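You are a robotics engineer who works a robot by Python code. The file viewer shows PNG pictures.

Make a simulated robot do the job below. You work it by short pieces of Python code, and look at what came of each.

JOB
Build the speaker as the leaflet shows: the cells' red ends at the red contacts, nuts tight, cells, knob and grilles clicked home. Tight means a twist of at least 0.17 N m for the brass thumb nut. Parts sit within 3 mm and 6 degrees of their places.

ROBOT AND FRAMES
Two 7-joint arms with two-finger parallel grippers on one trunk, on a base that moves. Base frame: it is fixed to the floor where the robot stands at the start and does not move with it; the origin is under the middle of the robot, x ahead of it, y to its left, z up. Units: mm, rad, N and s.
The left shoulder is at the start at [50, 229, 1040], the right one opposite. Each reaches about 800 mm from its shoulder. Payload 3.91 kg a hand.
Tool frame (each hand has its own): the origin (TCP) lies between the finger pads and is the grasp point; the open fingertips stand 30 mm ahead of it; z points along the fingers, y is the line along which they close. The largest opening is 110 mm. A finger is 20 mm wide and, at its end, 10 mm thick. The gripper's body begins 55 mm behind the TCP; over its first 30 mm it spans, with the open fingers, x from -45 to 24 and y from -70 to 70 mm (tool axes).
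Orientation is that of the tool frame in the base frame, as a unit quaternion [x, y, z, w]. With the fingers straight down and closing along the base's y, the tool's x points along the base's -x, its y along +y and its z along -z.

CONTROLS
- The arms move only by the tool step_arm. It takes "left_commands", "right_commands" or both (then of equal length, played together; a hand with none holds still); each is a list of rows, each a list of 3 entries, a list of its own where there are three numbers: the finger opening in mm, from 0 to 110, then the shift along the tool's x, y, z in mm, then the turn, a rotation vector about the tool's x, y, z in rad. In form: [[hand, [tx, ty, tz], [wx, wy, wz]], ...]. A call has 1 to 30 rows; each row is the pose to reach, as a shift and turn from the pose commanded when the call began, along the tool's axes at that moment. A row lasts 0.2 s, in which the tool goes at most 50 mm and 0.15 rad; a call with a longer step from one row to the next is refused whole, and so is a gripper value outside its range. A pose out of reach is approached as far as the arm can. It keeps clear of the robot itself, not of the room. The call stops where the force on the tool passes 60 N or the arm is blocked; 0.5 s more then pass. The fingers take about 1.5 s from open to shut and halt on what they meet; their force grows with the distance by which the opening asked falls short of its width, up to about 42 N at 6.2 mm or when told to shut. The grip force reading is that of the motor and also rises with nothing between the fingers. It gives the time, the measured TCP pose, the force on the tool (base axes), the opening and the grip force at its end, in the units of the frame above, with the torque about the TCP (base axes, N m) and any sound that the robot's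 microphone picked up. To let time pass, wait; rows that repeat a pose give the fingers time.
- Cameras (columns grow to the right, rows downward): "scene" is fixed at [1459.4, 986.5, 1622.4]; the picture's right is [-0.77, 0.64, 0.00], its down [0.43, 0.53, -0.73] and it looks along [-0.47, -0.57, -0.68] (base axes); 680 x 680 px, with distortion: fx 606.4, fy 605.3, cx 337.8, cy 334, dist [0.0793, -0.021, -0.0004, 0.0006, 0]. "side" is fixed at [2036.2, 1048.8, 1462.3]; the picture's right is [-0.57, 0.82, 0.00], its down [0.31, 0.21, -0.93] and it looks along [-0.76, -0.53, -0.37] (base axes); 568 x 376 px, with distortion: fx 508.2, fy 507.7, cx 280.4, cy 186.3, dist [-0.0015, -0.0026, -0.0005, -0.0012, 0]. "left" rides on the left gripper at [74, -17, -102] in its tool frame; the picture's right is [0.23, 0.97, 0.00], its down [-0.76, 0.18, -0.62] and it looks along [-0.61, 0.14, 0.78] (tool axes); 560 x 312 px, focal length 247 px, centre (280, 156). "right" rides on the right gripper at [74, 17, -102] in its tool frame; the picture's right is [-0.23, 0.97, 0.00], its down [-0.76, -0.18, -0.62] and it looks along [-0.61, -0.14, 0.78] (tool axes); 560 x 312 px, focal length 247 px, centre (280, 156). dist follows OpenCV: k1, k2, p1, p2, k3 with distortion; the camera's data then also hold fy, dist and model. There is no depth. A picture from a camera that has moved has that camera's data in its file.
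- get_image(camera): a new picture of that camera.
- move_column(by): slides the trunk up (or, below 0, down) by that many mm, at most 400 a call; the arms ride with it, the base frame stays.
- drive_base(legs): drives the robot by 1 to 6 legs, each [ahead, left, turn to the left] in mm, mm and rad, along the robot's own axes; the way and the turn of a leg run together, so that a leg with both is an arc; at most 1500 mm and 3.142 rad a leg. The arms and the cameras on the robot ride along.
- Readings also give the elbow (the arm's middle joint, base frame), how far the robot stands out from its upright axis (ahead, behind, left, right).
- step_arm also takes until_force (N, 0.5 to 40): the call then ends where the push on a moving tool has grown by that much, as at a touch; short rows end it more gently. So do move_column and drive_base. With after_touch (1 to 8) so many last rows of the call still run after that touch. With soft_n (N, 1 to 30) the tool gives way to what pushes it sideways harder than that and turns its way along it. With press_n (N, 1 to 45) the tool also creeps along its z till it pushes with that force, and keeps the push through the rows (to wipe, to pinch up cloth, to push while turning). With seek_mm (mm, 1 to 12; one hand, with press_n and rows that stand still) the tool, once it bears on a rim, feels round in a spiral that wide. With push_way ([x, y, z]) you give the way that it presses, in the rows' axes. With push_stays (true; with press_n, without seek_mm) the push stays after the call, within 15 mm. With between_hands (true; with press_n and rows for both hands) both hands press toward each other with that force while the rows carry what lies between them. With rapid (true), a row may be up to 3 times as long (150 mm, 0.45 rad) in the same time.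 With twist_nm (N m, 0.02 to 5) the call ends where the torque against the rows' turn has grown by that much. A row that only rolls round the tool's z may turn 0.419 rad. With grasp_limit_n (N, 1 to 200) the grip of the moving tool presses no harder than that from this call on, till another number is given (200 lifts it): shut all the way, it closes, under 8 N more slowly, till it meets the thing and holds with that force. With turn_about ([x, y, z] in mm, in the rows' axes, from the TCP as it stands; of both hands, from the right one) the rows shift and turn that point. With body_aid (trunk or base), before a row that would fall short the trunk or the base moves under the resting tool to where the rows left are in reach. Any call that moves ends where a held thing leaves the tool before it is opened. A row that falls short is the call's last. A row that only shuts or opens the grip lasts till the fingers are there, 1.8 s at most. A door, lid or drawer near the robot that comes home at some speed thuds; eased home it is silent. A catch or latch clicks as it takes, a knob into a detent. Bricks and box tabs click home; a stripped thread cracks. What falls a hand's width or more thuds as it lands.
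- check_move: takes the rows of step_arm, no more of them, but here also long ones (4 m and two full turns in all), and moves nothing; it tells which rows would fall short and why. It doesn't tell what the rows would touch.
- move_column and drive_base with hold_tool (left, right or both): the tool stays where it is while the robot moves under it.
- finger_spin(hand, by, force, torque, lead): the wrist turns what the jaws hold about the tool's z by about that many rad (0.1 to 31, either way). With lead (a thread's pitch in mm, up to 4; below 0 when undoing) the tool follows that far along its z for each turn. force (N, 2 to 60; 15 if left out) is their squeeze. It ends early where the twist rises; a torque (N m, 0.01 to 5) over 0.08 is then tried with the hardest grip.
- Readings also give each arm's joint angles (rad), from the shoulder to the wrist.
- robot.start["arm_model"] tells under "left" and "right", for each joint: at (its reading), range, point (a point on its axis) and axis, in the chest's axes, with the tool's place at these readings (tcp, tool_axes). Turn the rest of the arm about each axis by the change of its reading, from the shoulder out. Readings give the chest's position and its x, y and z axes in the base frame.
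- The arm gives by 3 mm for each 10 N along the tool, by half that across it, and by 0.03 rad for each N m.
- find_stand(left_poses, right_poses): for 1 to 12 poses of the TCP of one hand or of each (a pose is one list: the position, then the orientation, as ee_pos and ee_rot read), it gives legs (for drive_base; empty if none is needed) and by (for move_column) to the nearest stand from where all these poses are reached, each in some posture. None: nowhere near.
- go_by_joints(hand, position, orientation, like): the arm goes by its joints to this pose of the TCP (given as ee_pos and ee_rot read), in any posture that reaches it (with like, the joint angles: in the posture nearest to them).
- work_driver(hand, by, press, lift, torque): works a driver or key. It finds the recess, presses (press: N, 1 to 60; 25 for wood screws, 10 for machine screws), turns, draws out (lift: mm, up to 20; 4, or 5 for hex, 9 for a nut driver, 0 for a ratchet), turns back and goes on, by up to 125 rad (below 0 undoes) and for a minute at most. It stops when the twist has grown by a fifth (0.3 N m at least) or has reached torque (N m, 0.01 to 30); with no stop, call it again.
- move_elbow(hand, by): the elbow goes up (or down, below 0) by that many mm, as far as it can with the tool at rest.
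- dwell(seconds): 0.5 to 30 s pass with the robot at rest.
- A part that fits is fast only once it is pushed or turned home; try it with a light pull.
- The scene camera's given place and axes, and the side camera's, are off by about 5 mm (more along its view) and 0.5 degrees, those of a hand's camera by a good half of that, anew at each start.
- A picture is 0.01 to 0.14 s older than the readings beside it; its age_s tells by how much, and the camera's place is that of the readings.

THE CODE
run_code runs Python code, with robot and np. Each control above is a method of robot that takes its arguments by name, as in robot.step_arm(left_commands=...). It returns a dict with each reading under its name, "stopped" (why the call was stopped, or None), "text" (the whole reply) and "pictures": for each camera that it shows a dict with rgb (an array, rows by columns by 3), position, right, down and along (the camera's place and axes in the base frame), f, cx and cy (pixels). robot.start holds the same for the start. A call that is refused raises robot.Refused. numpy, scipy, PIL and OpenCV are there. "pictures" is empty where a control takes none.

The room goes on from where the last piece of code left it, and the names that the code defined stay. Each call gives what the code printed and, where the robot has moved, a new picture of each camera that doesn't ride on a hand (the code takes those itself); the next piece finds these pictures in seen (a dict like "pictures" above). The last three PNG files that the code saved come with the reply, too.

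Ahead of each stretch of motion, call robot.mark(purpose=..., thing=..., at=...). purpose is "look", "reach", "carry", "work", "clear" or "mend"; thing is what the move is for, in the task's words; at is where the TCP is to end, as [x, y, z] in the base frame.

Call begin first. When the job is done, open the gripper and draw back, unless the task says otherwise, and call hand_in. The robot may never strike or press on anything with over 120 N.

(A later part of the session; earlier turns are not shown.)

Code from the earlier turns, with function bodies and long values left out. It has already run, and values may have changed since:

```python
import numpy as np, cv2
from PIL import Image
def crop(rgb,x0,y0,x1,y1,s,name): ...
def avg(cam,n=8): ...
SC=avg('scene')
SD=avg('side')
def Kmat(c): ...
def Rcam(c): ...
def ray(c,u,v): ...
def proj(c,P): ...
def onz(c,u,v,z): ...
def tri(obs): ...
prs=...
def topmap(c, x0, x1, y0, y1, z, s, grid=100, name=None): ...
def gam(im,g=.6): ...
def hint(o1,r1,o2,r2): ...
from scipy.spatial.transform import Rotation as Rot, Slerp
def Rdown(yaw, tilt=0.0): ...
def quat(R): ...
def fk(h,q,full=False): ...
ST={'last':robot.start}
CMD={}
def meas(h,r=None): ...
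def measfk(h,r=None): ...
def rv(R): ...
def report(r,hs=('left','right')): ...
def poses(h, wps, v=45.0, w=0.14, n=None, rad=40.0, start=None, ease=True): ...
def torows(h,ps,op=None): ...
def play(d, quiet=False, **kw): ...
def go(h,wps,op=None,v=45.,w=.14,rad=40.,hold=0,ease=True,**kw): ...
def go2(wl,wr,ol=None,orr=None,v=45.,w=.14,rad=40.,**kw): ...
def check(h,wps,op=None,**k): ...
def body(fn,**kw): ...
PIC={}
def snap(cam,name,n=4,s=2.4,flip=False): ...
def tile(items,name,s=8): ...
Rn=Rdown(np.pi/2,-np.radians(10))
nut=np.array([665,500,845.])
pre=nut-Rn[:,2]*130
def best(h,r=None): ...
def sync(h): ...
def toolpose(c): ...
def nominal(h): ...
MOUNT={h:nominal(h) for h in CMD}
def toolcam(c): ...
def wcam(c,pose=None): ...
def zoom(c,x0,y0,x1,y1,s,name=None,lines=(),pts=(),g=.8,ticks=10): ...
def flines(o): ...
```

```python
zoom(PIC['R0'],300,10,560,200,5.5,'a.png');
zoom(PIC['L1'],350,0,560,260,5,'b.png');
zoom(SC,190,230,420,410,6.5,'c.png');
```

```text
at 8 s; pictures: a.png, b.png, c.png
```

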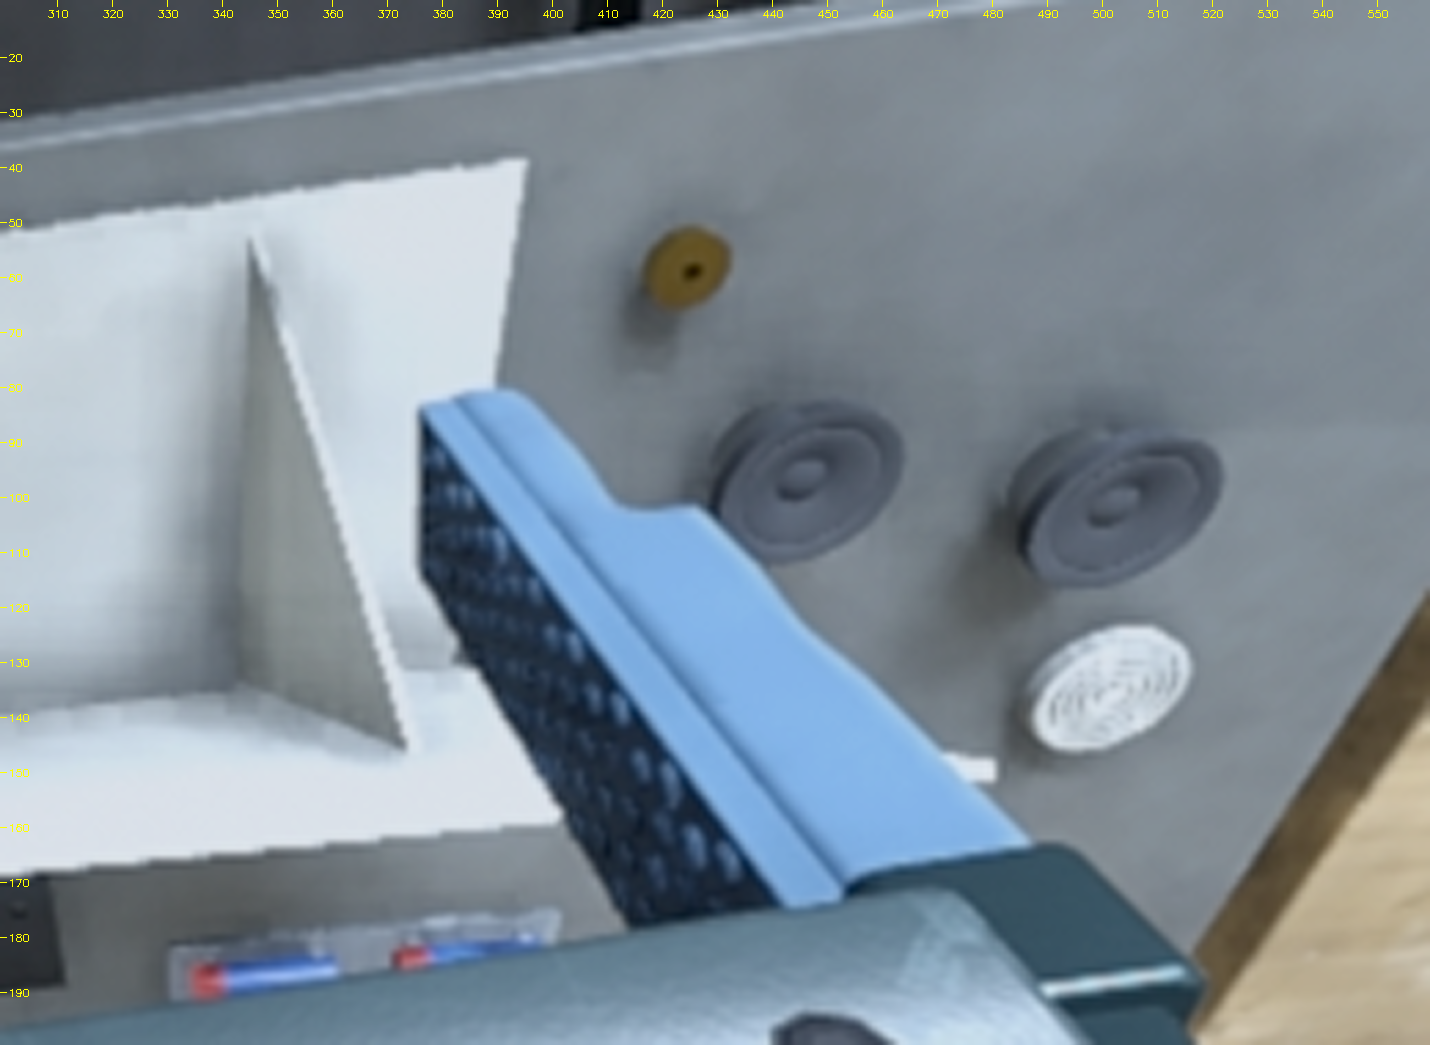

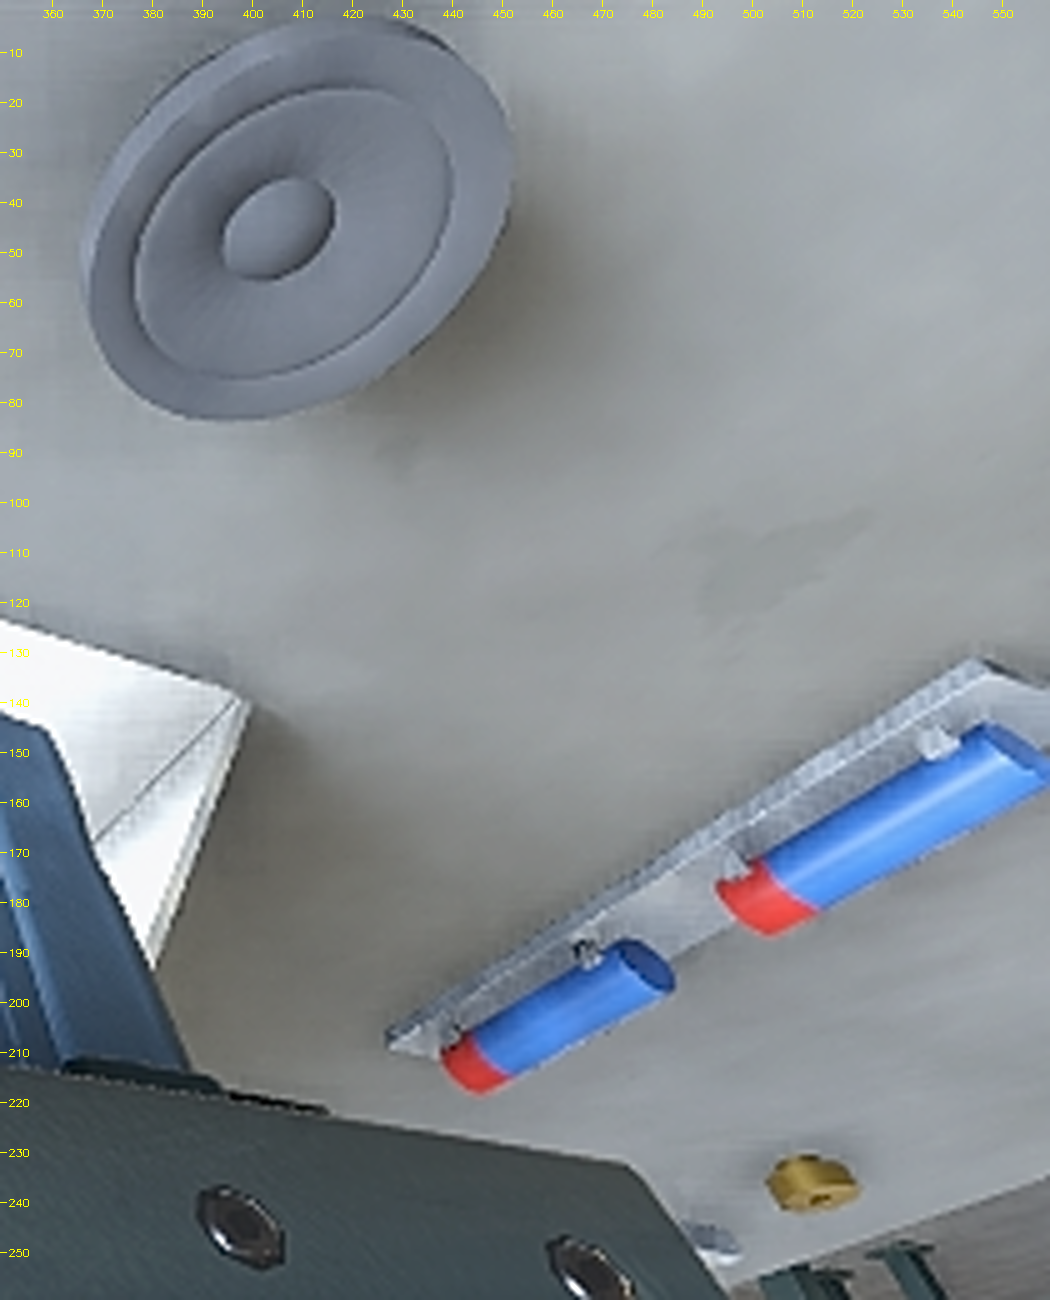

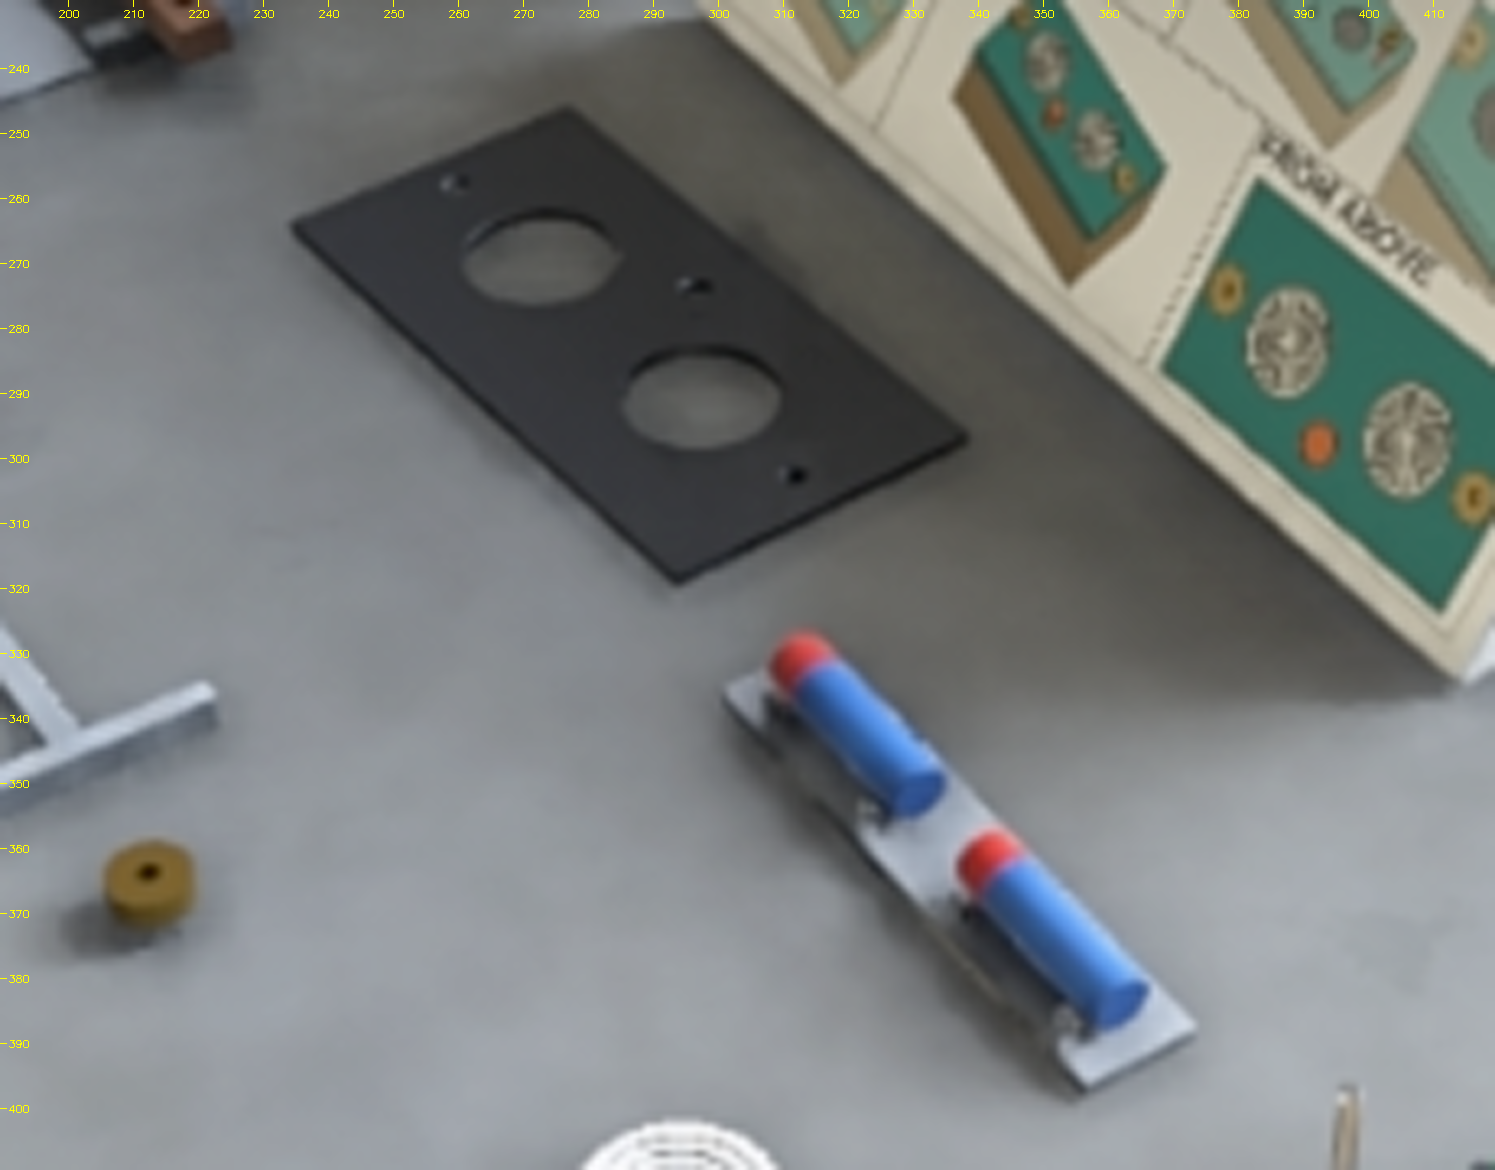

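```python
from scipy.optimize import least_squares
PIC['SC']=SC;SC['cam']='scene';PIC['SD']=SD;SD['cam']='side'
FIX0={'scene':(np.array(SC['position']),Rcam(SC)),'side':(np.array(SD['position']),Rcam(SD))}; FIX=dict(FIX0)
def wcam(c,pose=None):
    if isinstance(c,str): c=PIC[c]
    d=dict(c)
    if c['cam'] in FIX:
        t,M=FIX[c['cam']]; d.update(position=t,right=M[0],down=M[1],along=M[2]); return d
    t,M=MOUNT[c['cam']]; p,R=pose or c.get('pose') or toolpose(c); d.update(position=p+R@t,right=R@M[0],down=R@M[1],along=R@M[2]); return d
OBS={}; FOBS=[]; SAMEZ={}; ZPRI={}
def add(view,x0,y0,s,sig=.4,**pts):
    for k,(X,Y) in pts.items(): OBS.setdefault(k,{})[view]=(x0+X/s-.5,y0+Y/s-.5,sig)
def addf(h,o,x0,y0,s,pts):
    for (sx,sy),(X,Y) in pts.items(): FOBS.append((h,o,sx,sy,x0+X/s-.5,y0+Y/s-.5))
add('L1',190,30,7,nutB=(731,218),lb0=(354,425))
add('L1',350,0,5,sig=.7,lb1=(250,700),nutA=(821,1198),cap1=(279,229))
add('R0',300,10,5.5,nutB=(692,271),lb0=(528,158),cap1=(802,480),cap2=(1113,506),gr2=(1112,689))
add('R0',110,60,4.5,sig=.7,ph1=(556,560),ph2=(872,521))
add('L0',110,60,4.5,sig=.5,lb0=(73,55),cap1=(301,389),cap2=(537,489),tabfar=(987,272))
add('SC',460,295,8,nutB=(291,166),lb0=(241,24),cap1=(217,352),cap2=(511,702),gr2=(327,1106))
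add('SC',190,230,6.5,nutA=(149,872),lb1=(1458,684),ph1=(457,183),ph2=(794,474))
add('SD',370-764/8,180,8,nutB=(913,125),lb0=(838,89),gr2=(1184,473))
for k,(a,b) in prs.items():
    k={'tab far':'tabfar','leaf':'lb1','nut':'nutA','nut2':'nutB'}.get(k,k)
    if 'SC' not in OBS.get(k,{}): add('SC',0,0,1.8,sig=.8,**{k:a})
    if 'SD' not in OBS.get(k,{}): add('SD',0,0,2.4,sig=.8,**{k:b})
addf('left',46,190,30,7,{(1,-1):(378,459),(1,1):(948,580),(-1,1):(875,766)})
addf('left',110,110,60,4.5,{(1,-1):(343,104),(-1,-1):(342,243),(1,1):(1195,286),(-1,1):(1133,400)})
addf('right',110,110,60,4.5,{(1,-1):(360,282),(-1,-1):(422,395),(1,1):(1197,108),(-1,1):(1197,248)})
ZPRI.update({'lb0':(1,1),'lb1':(1,1),'tabfar':(0,1),'tab near':(0,1),'box near bot':(0,1),'plate a':(1,1.5),'leafbotL':(1,1)})  # height over the table
PT={}; TZ=[836.]; TZOBS=[]; EXTRA=[]
def adjust(show=True):
    names=[k for k in OBS if len(OBS[k])>1]; views=sorted({v for k in names for v in OBS[k] if PIC[v]['cam'] in CMD})
    P0=np.array([tri([(wcam(v),*o[:2]) for v,o in OBS[k].items()])[0] for k in names]); tp={v:toolpose(PIC[v]) for v in views}
    nv=len(views); byview={}
    for i,k in enumerate(names):
        for v,o in OBS[k].items(): byview.setdefault(v,[]).append((i,)+tuple(o))
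    byview={v:np.array(a) for v,a in byview.items()}
    def setp(x):
        for i,h in enumerate(['left','right']):
            t,M=nominal(h); MOUNT[h]=(t+x[6*i:6*i+3]*1.8,M@Rot.from_rotvec(x[6*i+3:6*i+6]*.004).as_matrix())
        for i,h in enumerate(['scene','side']):
            t,M=FIX0[h]; FIX[h]=(t+x[12+6*i:15+6*i]*6,M@Rot.from_rotvec(x[15+6*i:18+6*i]*.008).as_matrix())
        for i,v in enumerate(views):
            d=x[26+6*i:32+6*i]; PIC[v]['pose']=(tp[v][0]+d[:3]*.5,Rot.from_rotvec(d[3:]*.0015).as_matrix()@tp[v][1])
        return x[26+6*nv:].reshape(-1,3)+P0
    def res(x,split=False):
        P=setp(x); r=[x[:24],x[26:26+6*nv]]; e={}
        for v,a in byview.items():
            e[v]=(proj(wcam(v),P[a[:,0].astype(int)])-a[:,1:3]); r.append((e[v]/a[:,3:4]).ravel())
        for h,o,sx,sy,u,v in FOBS:
            t,M=MOUNT[h]; Q=M@(np.array([10*sx,sy*(o/2+x[24]),30])-t); r.append((np.array([280+246.7*Q[0]/Q[2]-u,156+246.7*Q[1]/Q[2]-v]))/.5)
        for k,(z,s) in ZPRI.items():
            if k in names: r.append([(P[names.index(k),2]-836-x[25]-z)/s])
        for z,s in TZOBS: r.append([(836+x[25]-z)/s])
        D=dict(zip(names,P))
        for f in EXTRA: r.append(np.atleast_1d(f(D,836+x[25])))
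        return e if split else np.concatenate(r)
    s=least_squares(res,np.zeros(26+6*nv+3*len(names)),loss='soft_l1',f_scale=2.)
    e=res(s.x,True); P=setp(s.x); TZ[0]=836+s.x[25]
    sd=np.sqrt(np.diag(np.linalg.pinv(s.jac.T@s.jac)))
    for i,k in enumerate(names): PT[k]=P[i]
    print('cost',s.cost,'table z',TZ[0],sd[25],'pad',s.x[24]); print(s.x[:24].reshape(4,6))
    for v in e:
        bad=[(names[int(a[0])],ee.round(1).tolist()) for a,ee in zip(byview[v],e[v]) if np.abs(ee).max()>2*a[3]]
        print(v,'rms %.2f'%np.sqrt((e[v]**2).mean()),bad)
    for i,k in enumerate(names):
        if show is True or (show and k in show): print(k,P[i],sd[26+6*nv+3*i:29+6*nv+3*i])
adjust()
```

```text
cost 16.29796536725008 table z 840.3348529173743 1.4597211663820964 pad 1.1518407344921988
[[-0.42 -0.24  1.19 -0.49  0.76  0.14]
 [ 0.63  0.1  -0.18 -1.47  0.9  -0.02]
 [ 0.11 -0.32  0.1  -1.53  0.26 -0.03]
 [-0.53  0.77  0.51 -0.05  0.45 -0.05]]
L1 rms 0.29 []
R0 rms 0.16 []
SC rms 0.18 []
SD rms 0.33 []
L0 rms 0.18 []
nutB [674.09 509.92 853.03] [0.64 0.77 1.45]
lb0 [630.62 460.03 841.74] [0.63 0.84 1.38]
lb1 [823.81 441.82 841.88] [1.18 1.13 1.43]
nutA [1158.08  280.12  852.42] [1.96 1.83 1.86]
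cap1 [750.88 549.69 867.26] [0.88 0.76 1.43]
cap2 [784.92 656.52 867.49] [1.08 0.93 1.59]
gr2 [884.37 694.86 851.73] [1.32 1.08 1.77]
ph1 [910.55  60.1  840.79] [1.85 2.25 2.39]
ph2 [916.37 249.87 843.48] [1.66 1.76 2.07]
tabfar [639.43 829.64 839.8 ] [1.39 1.15 1.63]
tab near [1294.02  773.07  839.89] [2.42 1.87 1.75]
plate a [970.49 264.04 841.03] [2.61 2.81 2.03]
plate b [864.05 268.58 842.04] [5.22 5.22 5.3 ]
plate c [963.64  44.08 838.67] [4.86 6.77 5.37]
leaftopR [ 672.95  452.8  1106.24] [7.03 4.53 4.17]
leaftopL [ 637.41   39.92 1103.05] [8.54 8.68 4.72]
leafbotL [785.12  25.42 841.33] [3.38 3.86 1.75]
box near top [1250.67  731.96  900.19] [2.67 2.04 3.23]
box near bot [1251.93  732.42  840.5 ] [2.34 1.83 1.73]
box l top [1239.91  512.98  900.89] [2.73 2.86 3.48]
box r top [1143.33  738.62  899.88] [2.89 1.98 3.48]
box far top [1131.47  519.41  898.85] [3.09 3.   3.84]
at 8 s; pictures: none, as the robot has not moved
```

```python
Rn=Rdown(np.pi/2,-np.radians(7))
tip=np.array([674.1,509.3,844.])
robot.mark(purpose='reach',thing='brass thumb nut at the back edge',at=list(tip-Rn[:,2]*30))
go('left',[(tip-Rn[:,2]*48,Rn)],op=38)
c=snap('left','L2',s=0)
def circ(P,r,n=48,z=None):
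    a=np.linspace(0,2*np.pi,n+1); return np.stack([P[0]+r*np.cos(a),P[1]+r*np.sin(a),np.full(n+1,P[2] if z is None else z)],1)
zoom(wcam('L2'),180,40,560,230,4,'a.png',[circ(PT['nutB'],12)]);
zoom(wcam('L2'),220,60,350,170,9,'b.png');
```

```text
t 9.1 stopped: None | base [141.9, 229.4, 0.009] chest [137.6, 231.5, 1149.7] out [593.0, 295.0, 465.0, 295.0]
   left joints allow a turn about the tool's z of : [1.745, -4.189]
  left pos [673.9 513.7 893.3] d_cmd [-0.2  -1.45  1.66] fk-cmd [-0.94 -1.36 -0.77] rot err(mrad) [-4. -2. -4.] 
     F [-0.3, 0.3, 0.0] T [0.0, 0.0, 0.01] open 38.4 grip 0.0 q [-1.161, 2.55, 0.585, 1.37, 2.295, -0.927, -1.243] elbow [434.7, 623.6, 1239.7]
at 9 s; pictures: scene, side, a.png, b.png
```

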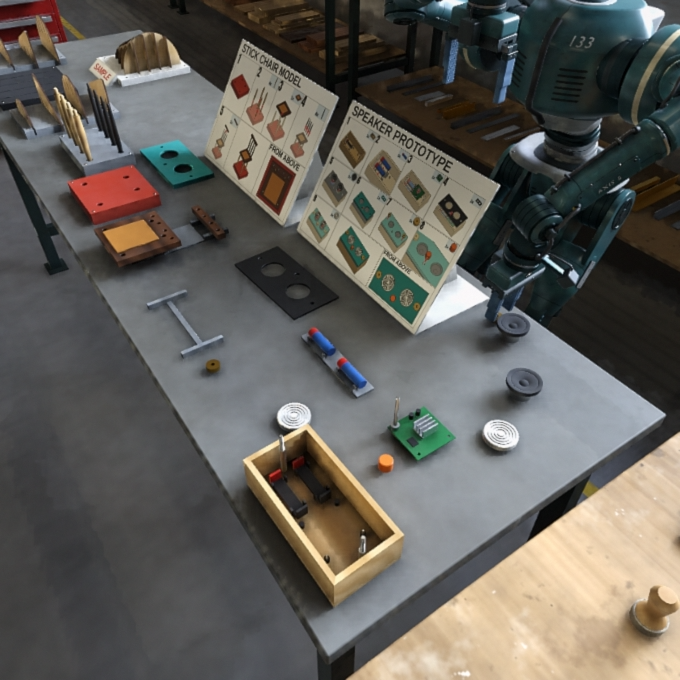

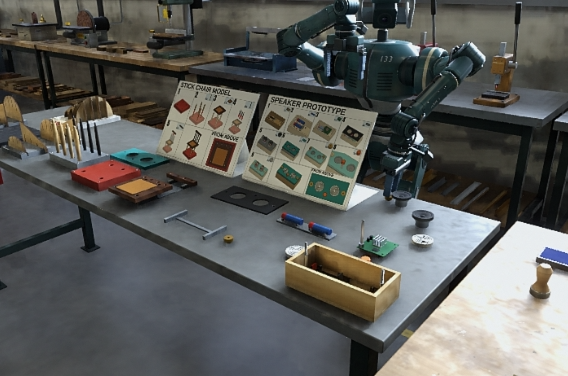

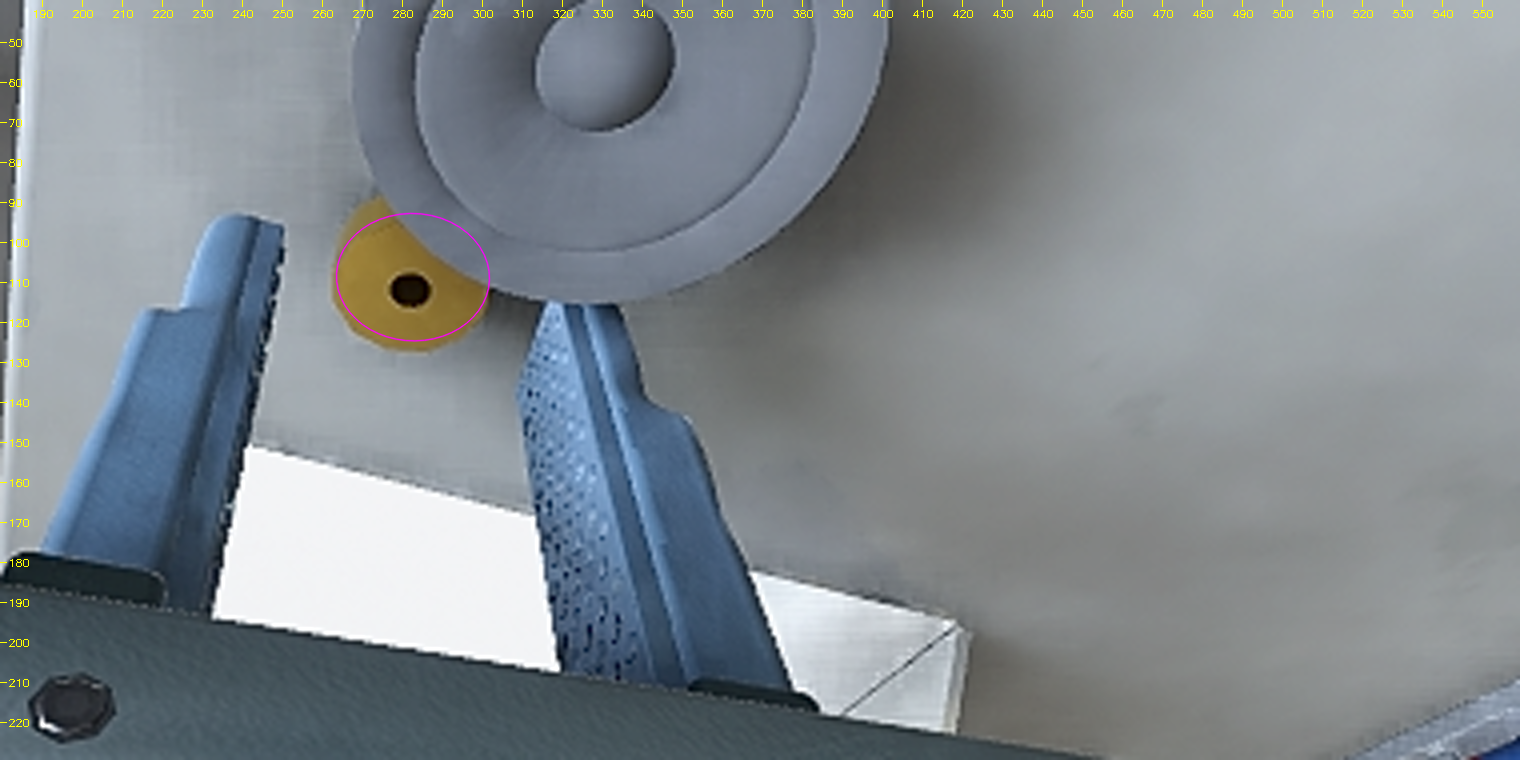

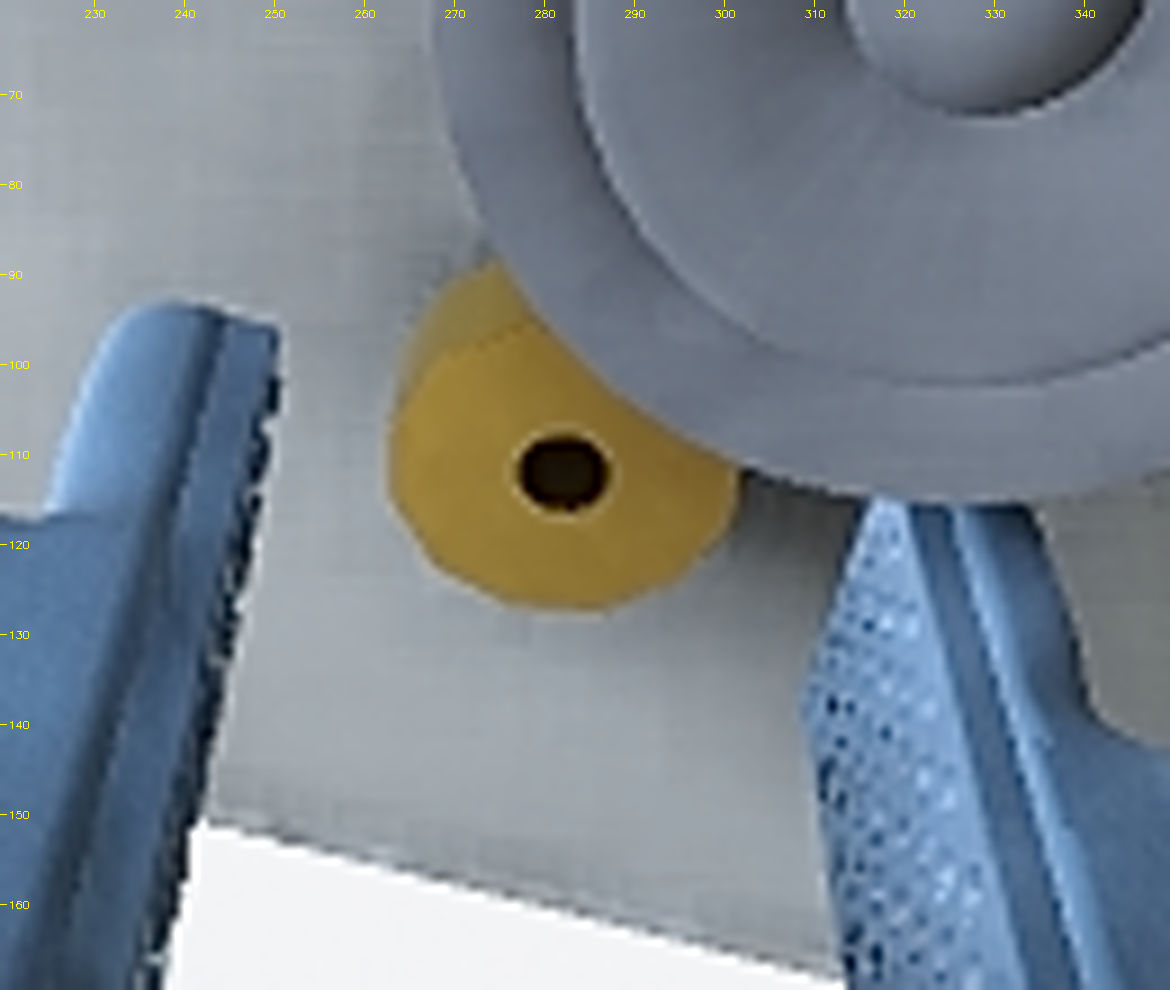

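```python
print(ST['last']['text'])
S1=snap('scene','S1',s=0); D1=snap('side','D1',s=0)
tile([(SC,460,270,555,410),(S1,460,270,555,410)],'a.png',8)
tile([(SD,370,160,445,250),(D1,370,160,445,250)],'b.png',10)
zoom(PIC['L2'],0,0,560,312,2.6,'c.png',ticks=0);
print(tri([(wcam('L2'),180+605/4-.5,40+65/4-.5),(wcam('S1'),512.5,325)]))
```

```text
time_s: 9.1
left_ee_pos: [673.9, 513.7, 893.3]
left_ee_rot: [0.707, 0.704, -0.044, 0.045]
left_force: [-0.3, 0.3, 0.0]
left_ft_torque: [0.0, 0.0, 0.01]
left_opening: 38.4
left_grip_force: 0.0
left_joint angles: [-1.161, 2.55, 0.585, 1.37, 2.295, -0.927, -1.243]
left_elbow: [434.7, 623.6, 1239.7]
right_ee_pos: [552.4, 274.1, 1203.1]
right_ee_rot: [-0.002, 1.0, 0.0, 0.001]
right_force: [0.2, 0.1, 0.5]
right_ft_torque: [0.02, -0.04, 0.01]
right_opening: 110.0
right_grip_force: 0.0
right_joint angles: [1.913, 0.026, -1.21, 1.272, -1.326, 2.009, -1.777]
right_elbow: [478.5, 13.4, 1261.3]
left joints allow a turn about the tool's z of: [1.745, -4.189]
trunk travel left (down, up): [-371.0, 132.0]
robot x, y, heading: [141.9, 229.4, 0.009]
stands out: [593.0, 295.0, 465.0, 295.0]
chest position: [137.6, 231.5, 1149.7]
chest axes: [[1.0, 0.0039, -0.0002], [-0.0039, 1.0, 0.0], [0.0002, 0.0, 1.0]]
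(array([686.7, 555.2, 867.8]), [0.3, 0.3])
at 9 s; pictures: a.png, b.png, c.png
```

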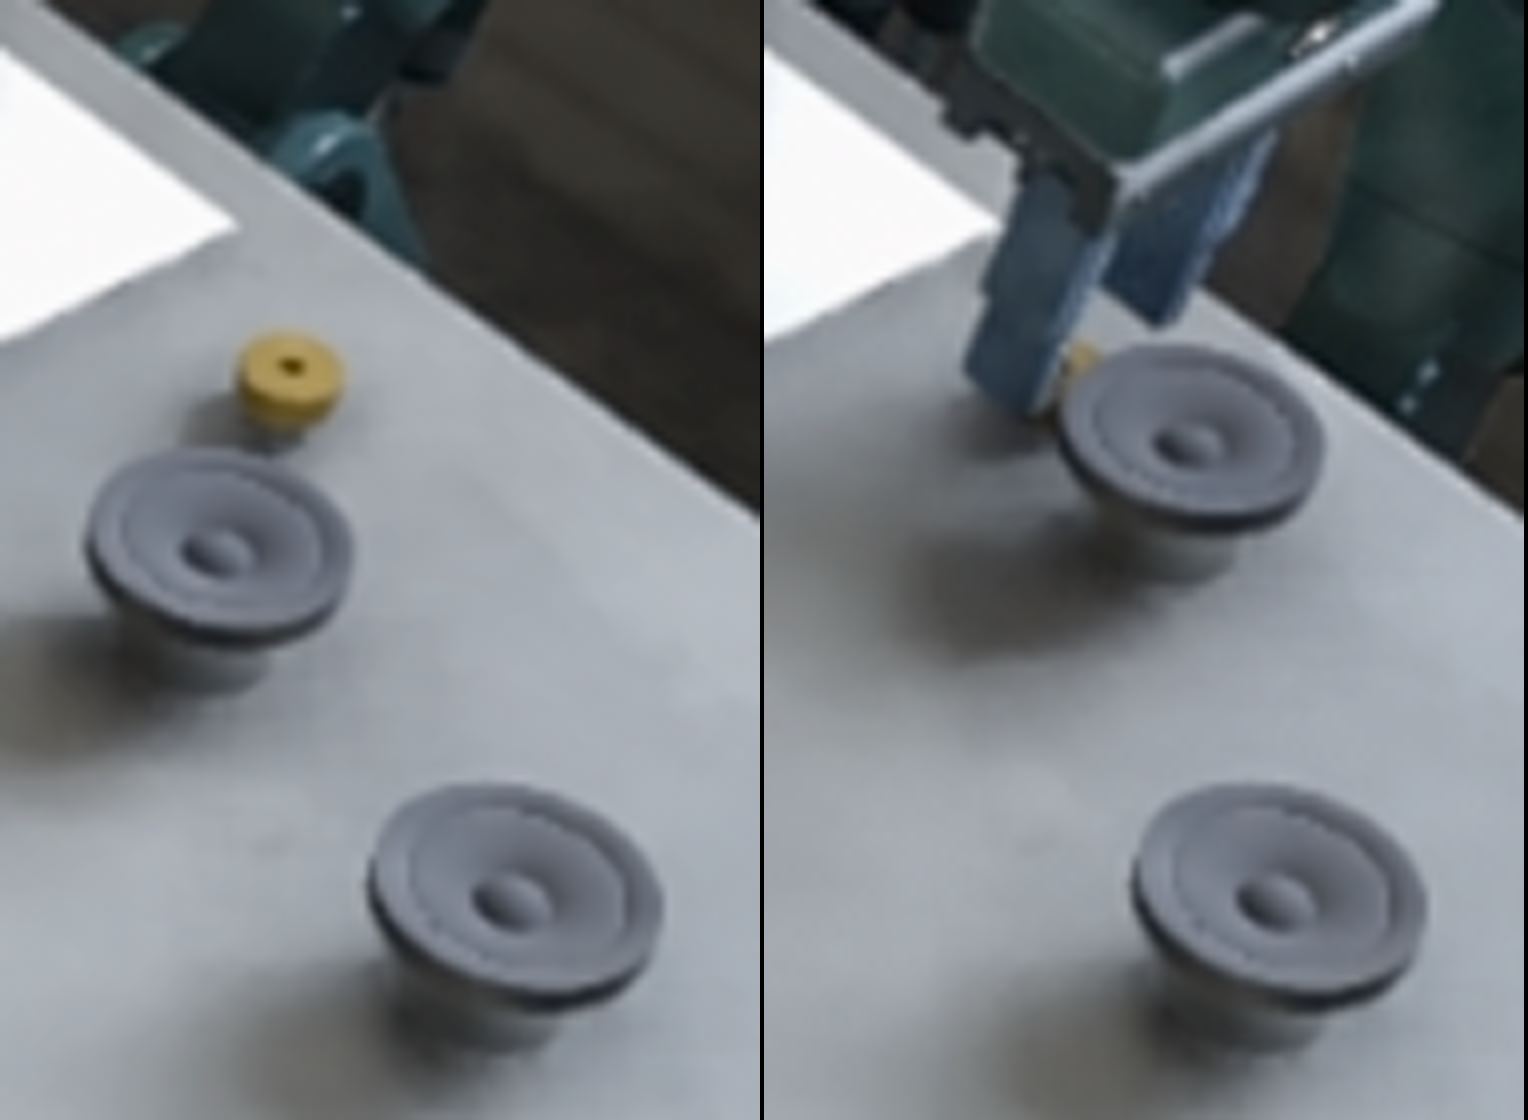

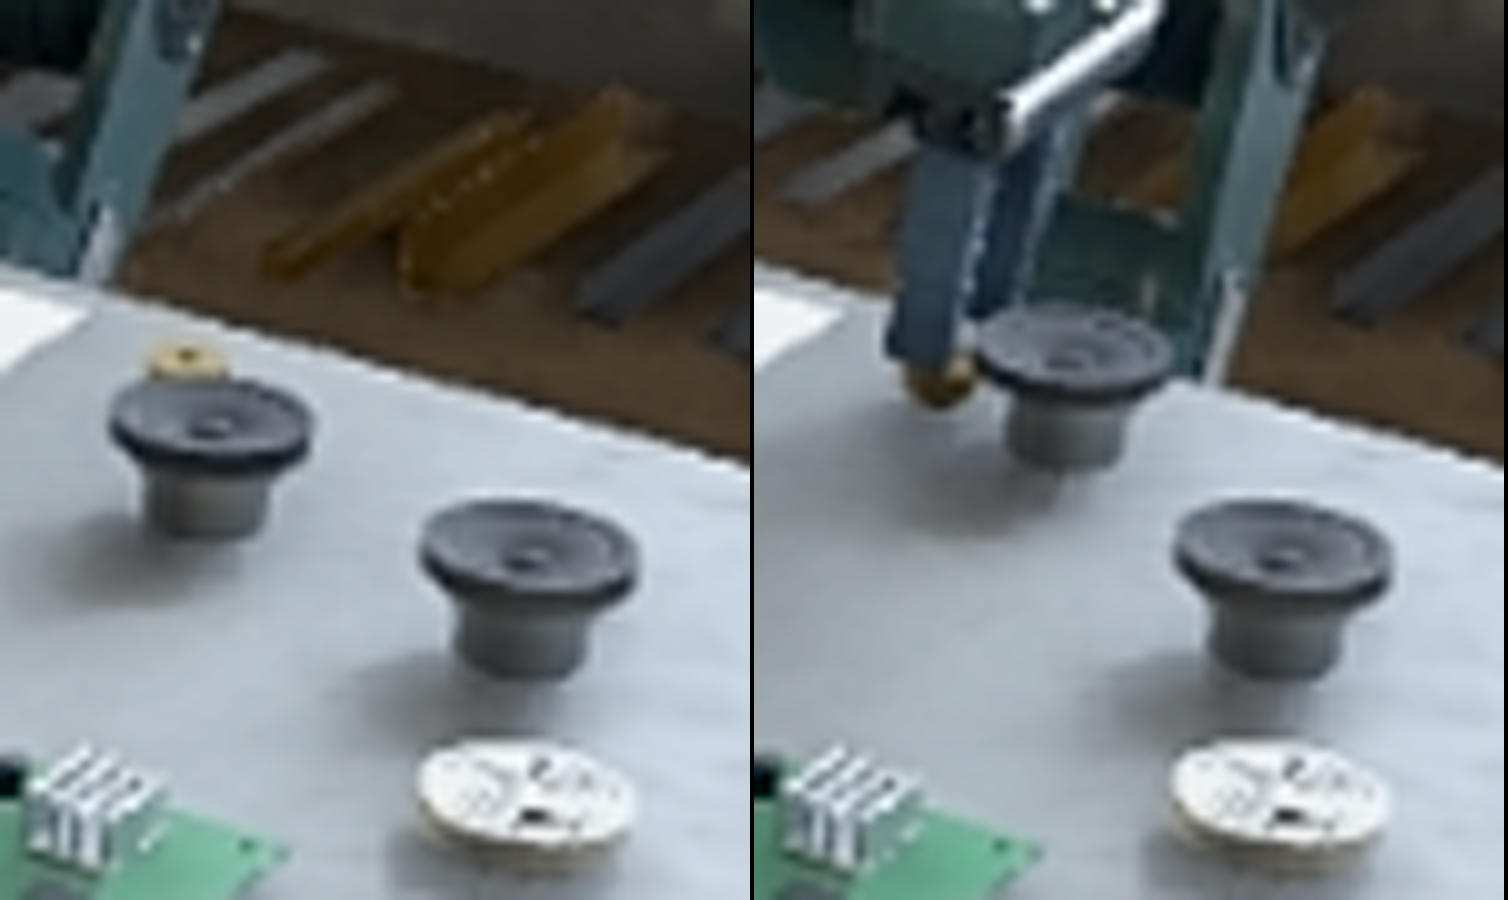

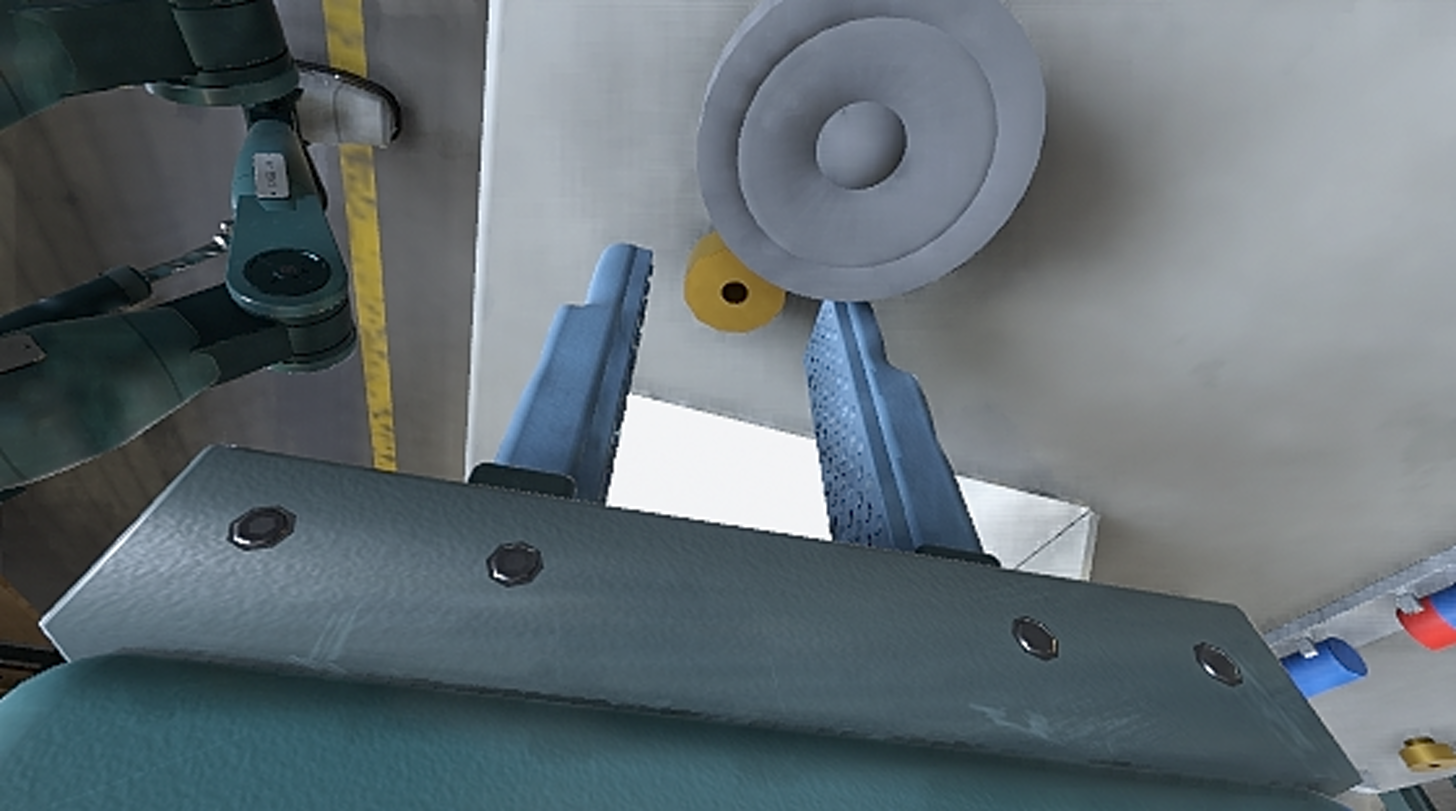

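```python
add('L2',220,60,9,nutB=(564,472)); add('L2',180,40,4,sig=.8,lb1=(970,630)); add('L2',0,0,2.6,sig=.8,nutA=(1433,766))
adjust(show=['nutB','nutA'])
off=best('left')[0]-CMD['left'][0]; print(off)
tip=np.array([PT['nutB'][0],PT['nutB'][1]-.6,PT['nutB'][2]-9])-off*[1,1,0]*.7
r=go('left',[(tip-Rn[:,2]*30,Rn)],v=10,until_force=4)
snap('left','L3',s=0); zoom(wcam('L3'),220,60,350,170,9,'b.png',[circ(PT['nutB'],12)]);
```

```text
cost 20.238918590059257 table z 841.7232480900094 1.3142746118162287 pad 1.1253692764628564
[[-0.37 -0.1   1.27 -0.88  1.05  0.12]
 [ 0.67  0.06 -0.14 -1.34  1.05 -0.01]
 [-0.2  -0.48  0.16 -1.45  0.35  0.05]
 [-0.83  0.52  0.66  0.    0.5   0.02]]
L1 rms 0.23 []
R0 rms 0.20 []
SC rms 0.19 []
SD rms 0.33 []
L2 rms 0.48 []
L0 rms 0.17 []
nutB [673.9  509.73 854.31] [0.45 0.77 1.24]
nutA [1156.54  279.28  853.66] [1.81 1.7  1.69]
[-0.57 -1.4   0.44]
t 9.9 stopped: None | base [141.9, 229.4, 0.009] chest [137.5, 231.5, 1149.8] out [592.0, 295.0, 465.0, 295.0]
   left hand out of reach, approached as far as the arm can : row 2 (row 2: joint 1, 2 at its end (1 is at the shoulder); short by 5.0 mm and 0.0 rad)
   left joints allow a turn about the tool's z of : [1.745, -4.189]
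  left pos [672.9 512.8 886.3] d_cmd [-1.4  -0.97 11.21] fk-cmd [-1.69 -0.44 11.82] rot err(mrad) [-4.  1. -4.] 
     F [-0.6, -0.1, -1.4] T [-0.01, 0.02, 0.01] open 38.4 grip 0.1 q [-1.169, 2.55, 0.585, 1.372, 2.29, -0.916, -1.239] elbow [438.7, 625.9, 1238.4]
at 10 s; pictures: scene, side, b.png
```

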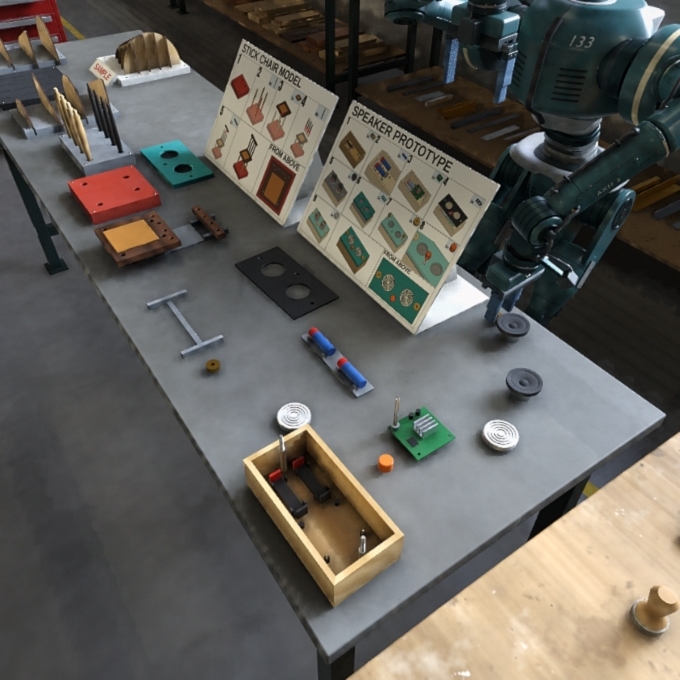

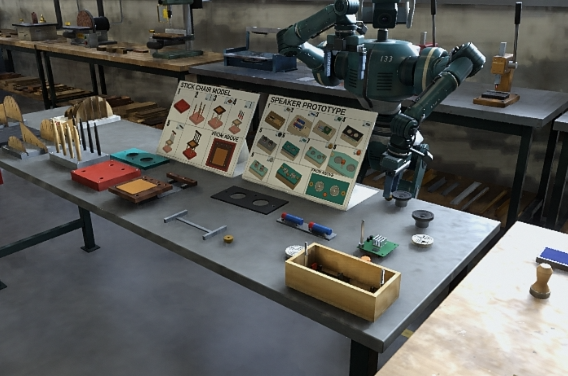

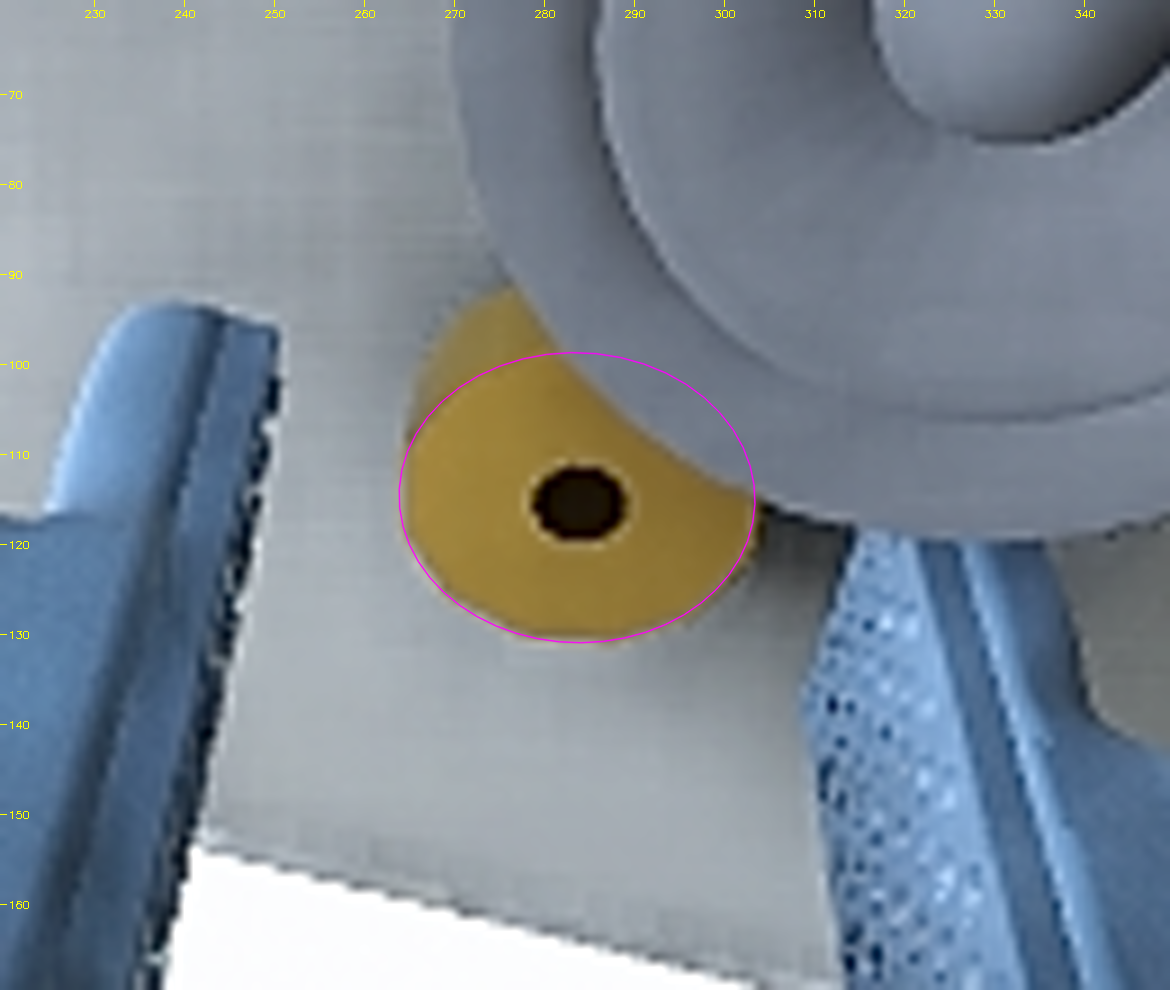

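```python
body('move_column',by=-11,until_force=5)
c=snap('left','L4',s=0); zoom(wcam('L4'),220,60,350,170,9,'a.png',[circ(PT['nutB'],12)]);
p,R=best('left'); print('nut top in tool',R.T@(PT['nutB']-p))
def grip(h,op,n=1,**kw): return play({h:([CMD[h]]*n,op)},**kw)
q=R.T@(PT['nutB']-p)
if abs(q[1])<2 and 18<q[2]<24:
    grip('left',0,grasp_limit_n=20)
    snap('left','L5',s=0); zoom(wcam('L5'),220,60,350,170,9,'b.png',[circ(PT['nutB'],12)]);
```

```text
t 11.3 stopped: None | base [141.9, 229.4, 0.009] chest [138.4, 231.8, 1139.0] out [592.0, 295.0, 462.0, 295.0]
  left pos [674.  513.6 877.1] d_cmd [ 0.42 -0.53  0.33] fk-cmd [-0.42  0.53 -0.33] rot err(mrad) [-0. -1. -1.] 
     F [-0.6, -1.0, 0.0] T [0.01, -0.02, -0.02] open 38.4 grip 0.1 q [-1.159, 2.56, 0.562, 1.372, 2.314, -0.908, -1.251] elbow [437.4, 621.7, 1231.3]
  right pos [ 552.2  273.9 1191.7] d_cmd [-0.37 -0.29 -0.1 ] fk-cmd [0.37 0.29 0.1 ] rot err(mrad) [-0. -1.  1.] 
     F [0.5, -1.1, -0.3] T [0.04, 0.04, 0.0] open 110.0 grip 0.1 q [1.911, 0.026, -1.206, 1.271, -1.328, 2.012, -1.777] elbow [478.8, 13.1, 1248.1]
nut top in tool [-1.54  0.31 22.84]
t 12.8 stopped: None | base [141.9, 229.4, 0.009] chest [138.5, 231.8, 1139.0] out [592.0, 295.0, 462.0, 295.0]
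   left_mean force : [0.02, -0.07, 0.07]
   right_mean force : [-0.04, 0.11, 0.0]
   left joints allow a turn about the tool's z of : [1.745, -4.189]
  left pos [674.1 513.7 877.1] d_cmd [ 0.52 -0.43  0.33] fk-cmd [-0.35  0.51 -0.41] rot err(mrad) [-2. -2.  2.] 
     F [0.6, 0.0, 0.1] T [-0.01, -0.01, -0.01] open 23.8 grip 20.3 q [-1.159, 2.56, 0.562, 1.372, 2.314, -0.908, -1.25] elbow [435.0, 624.4, 1229.6]
at 13 s; pictures: scene, side, a.png, b.png
```

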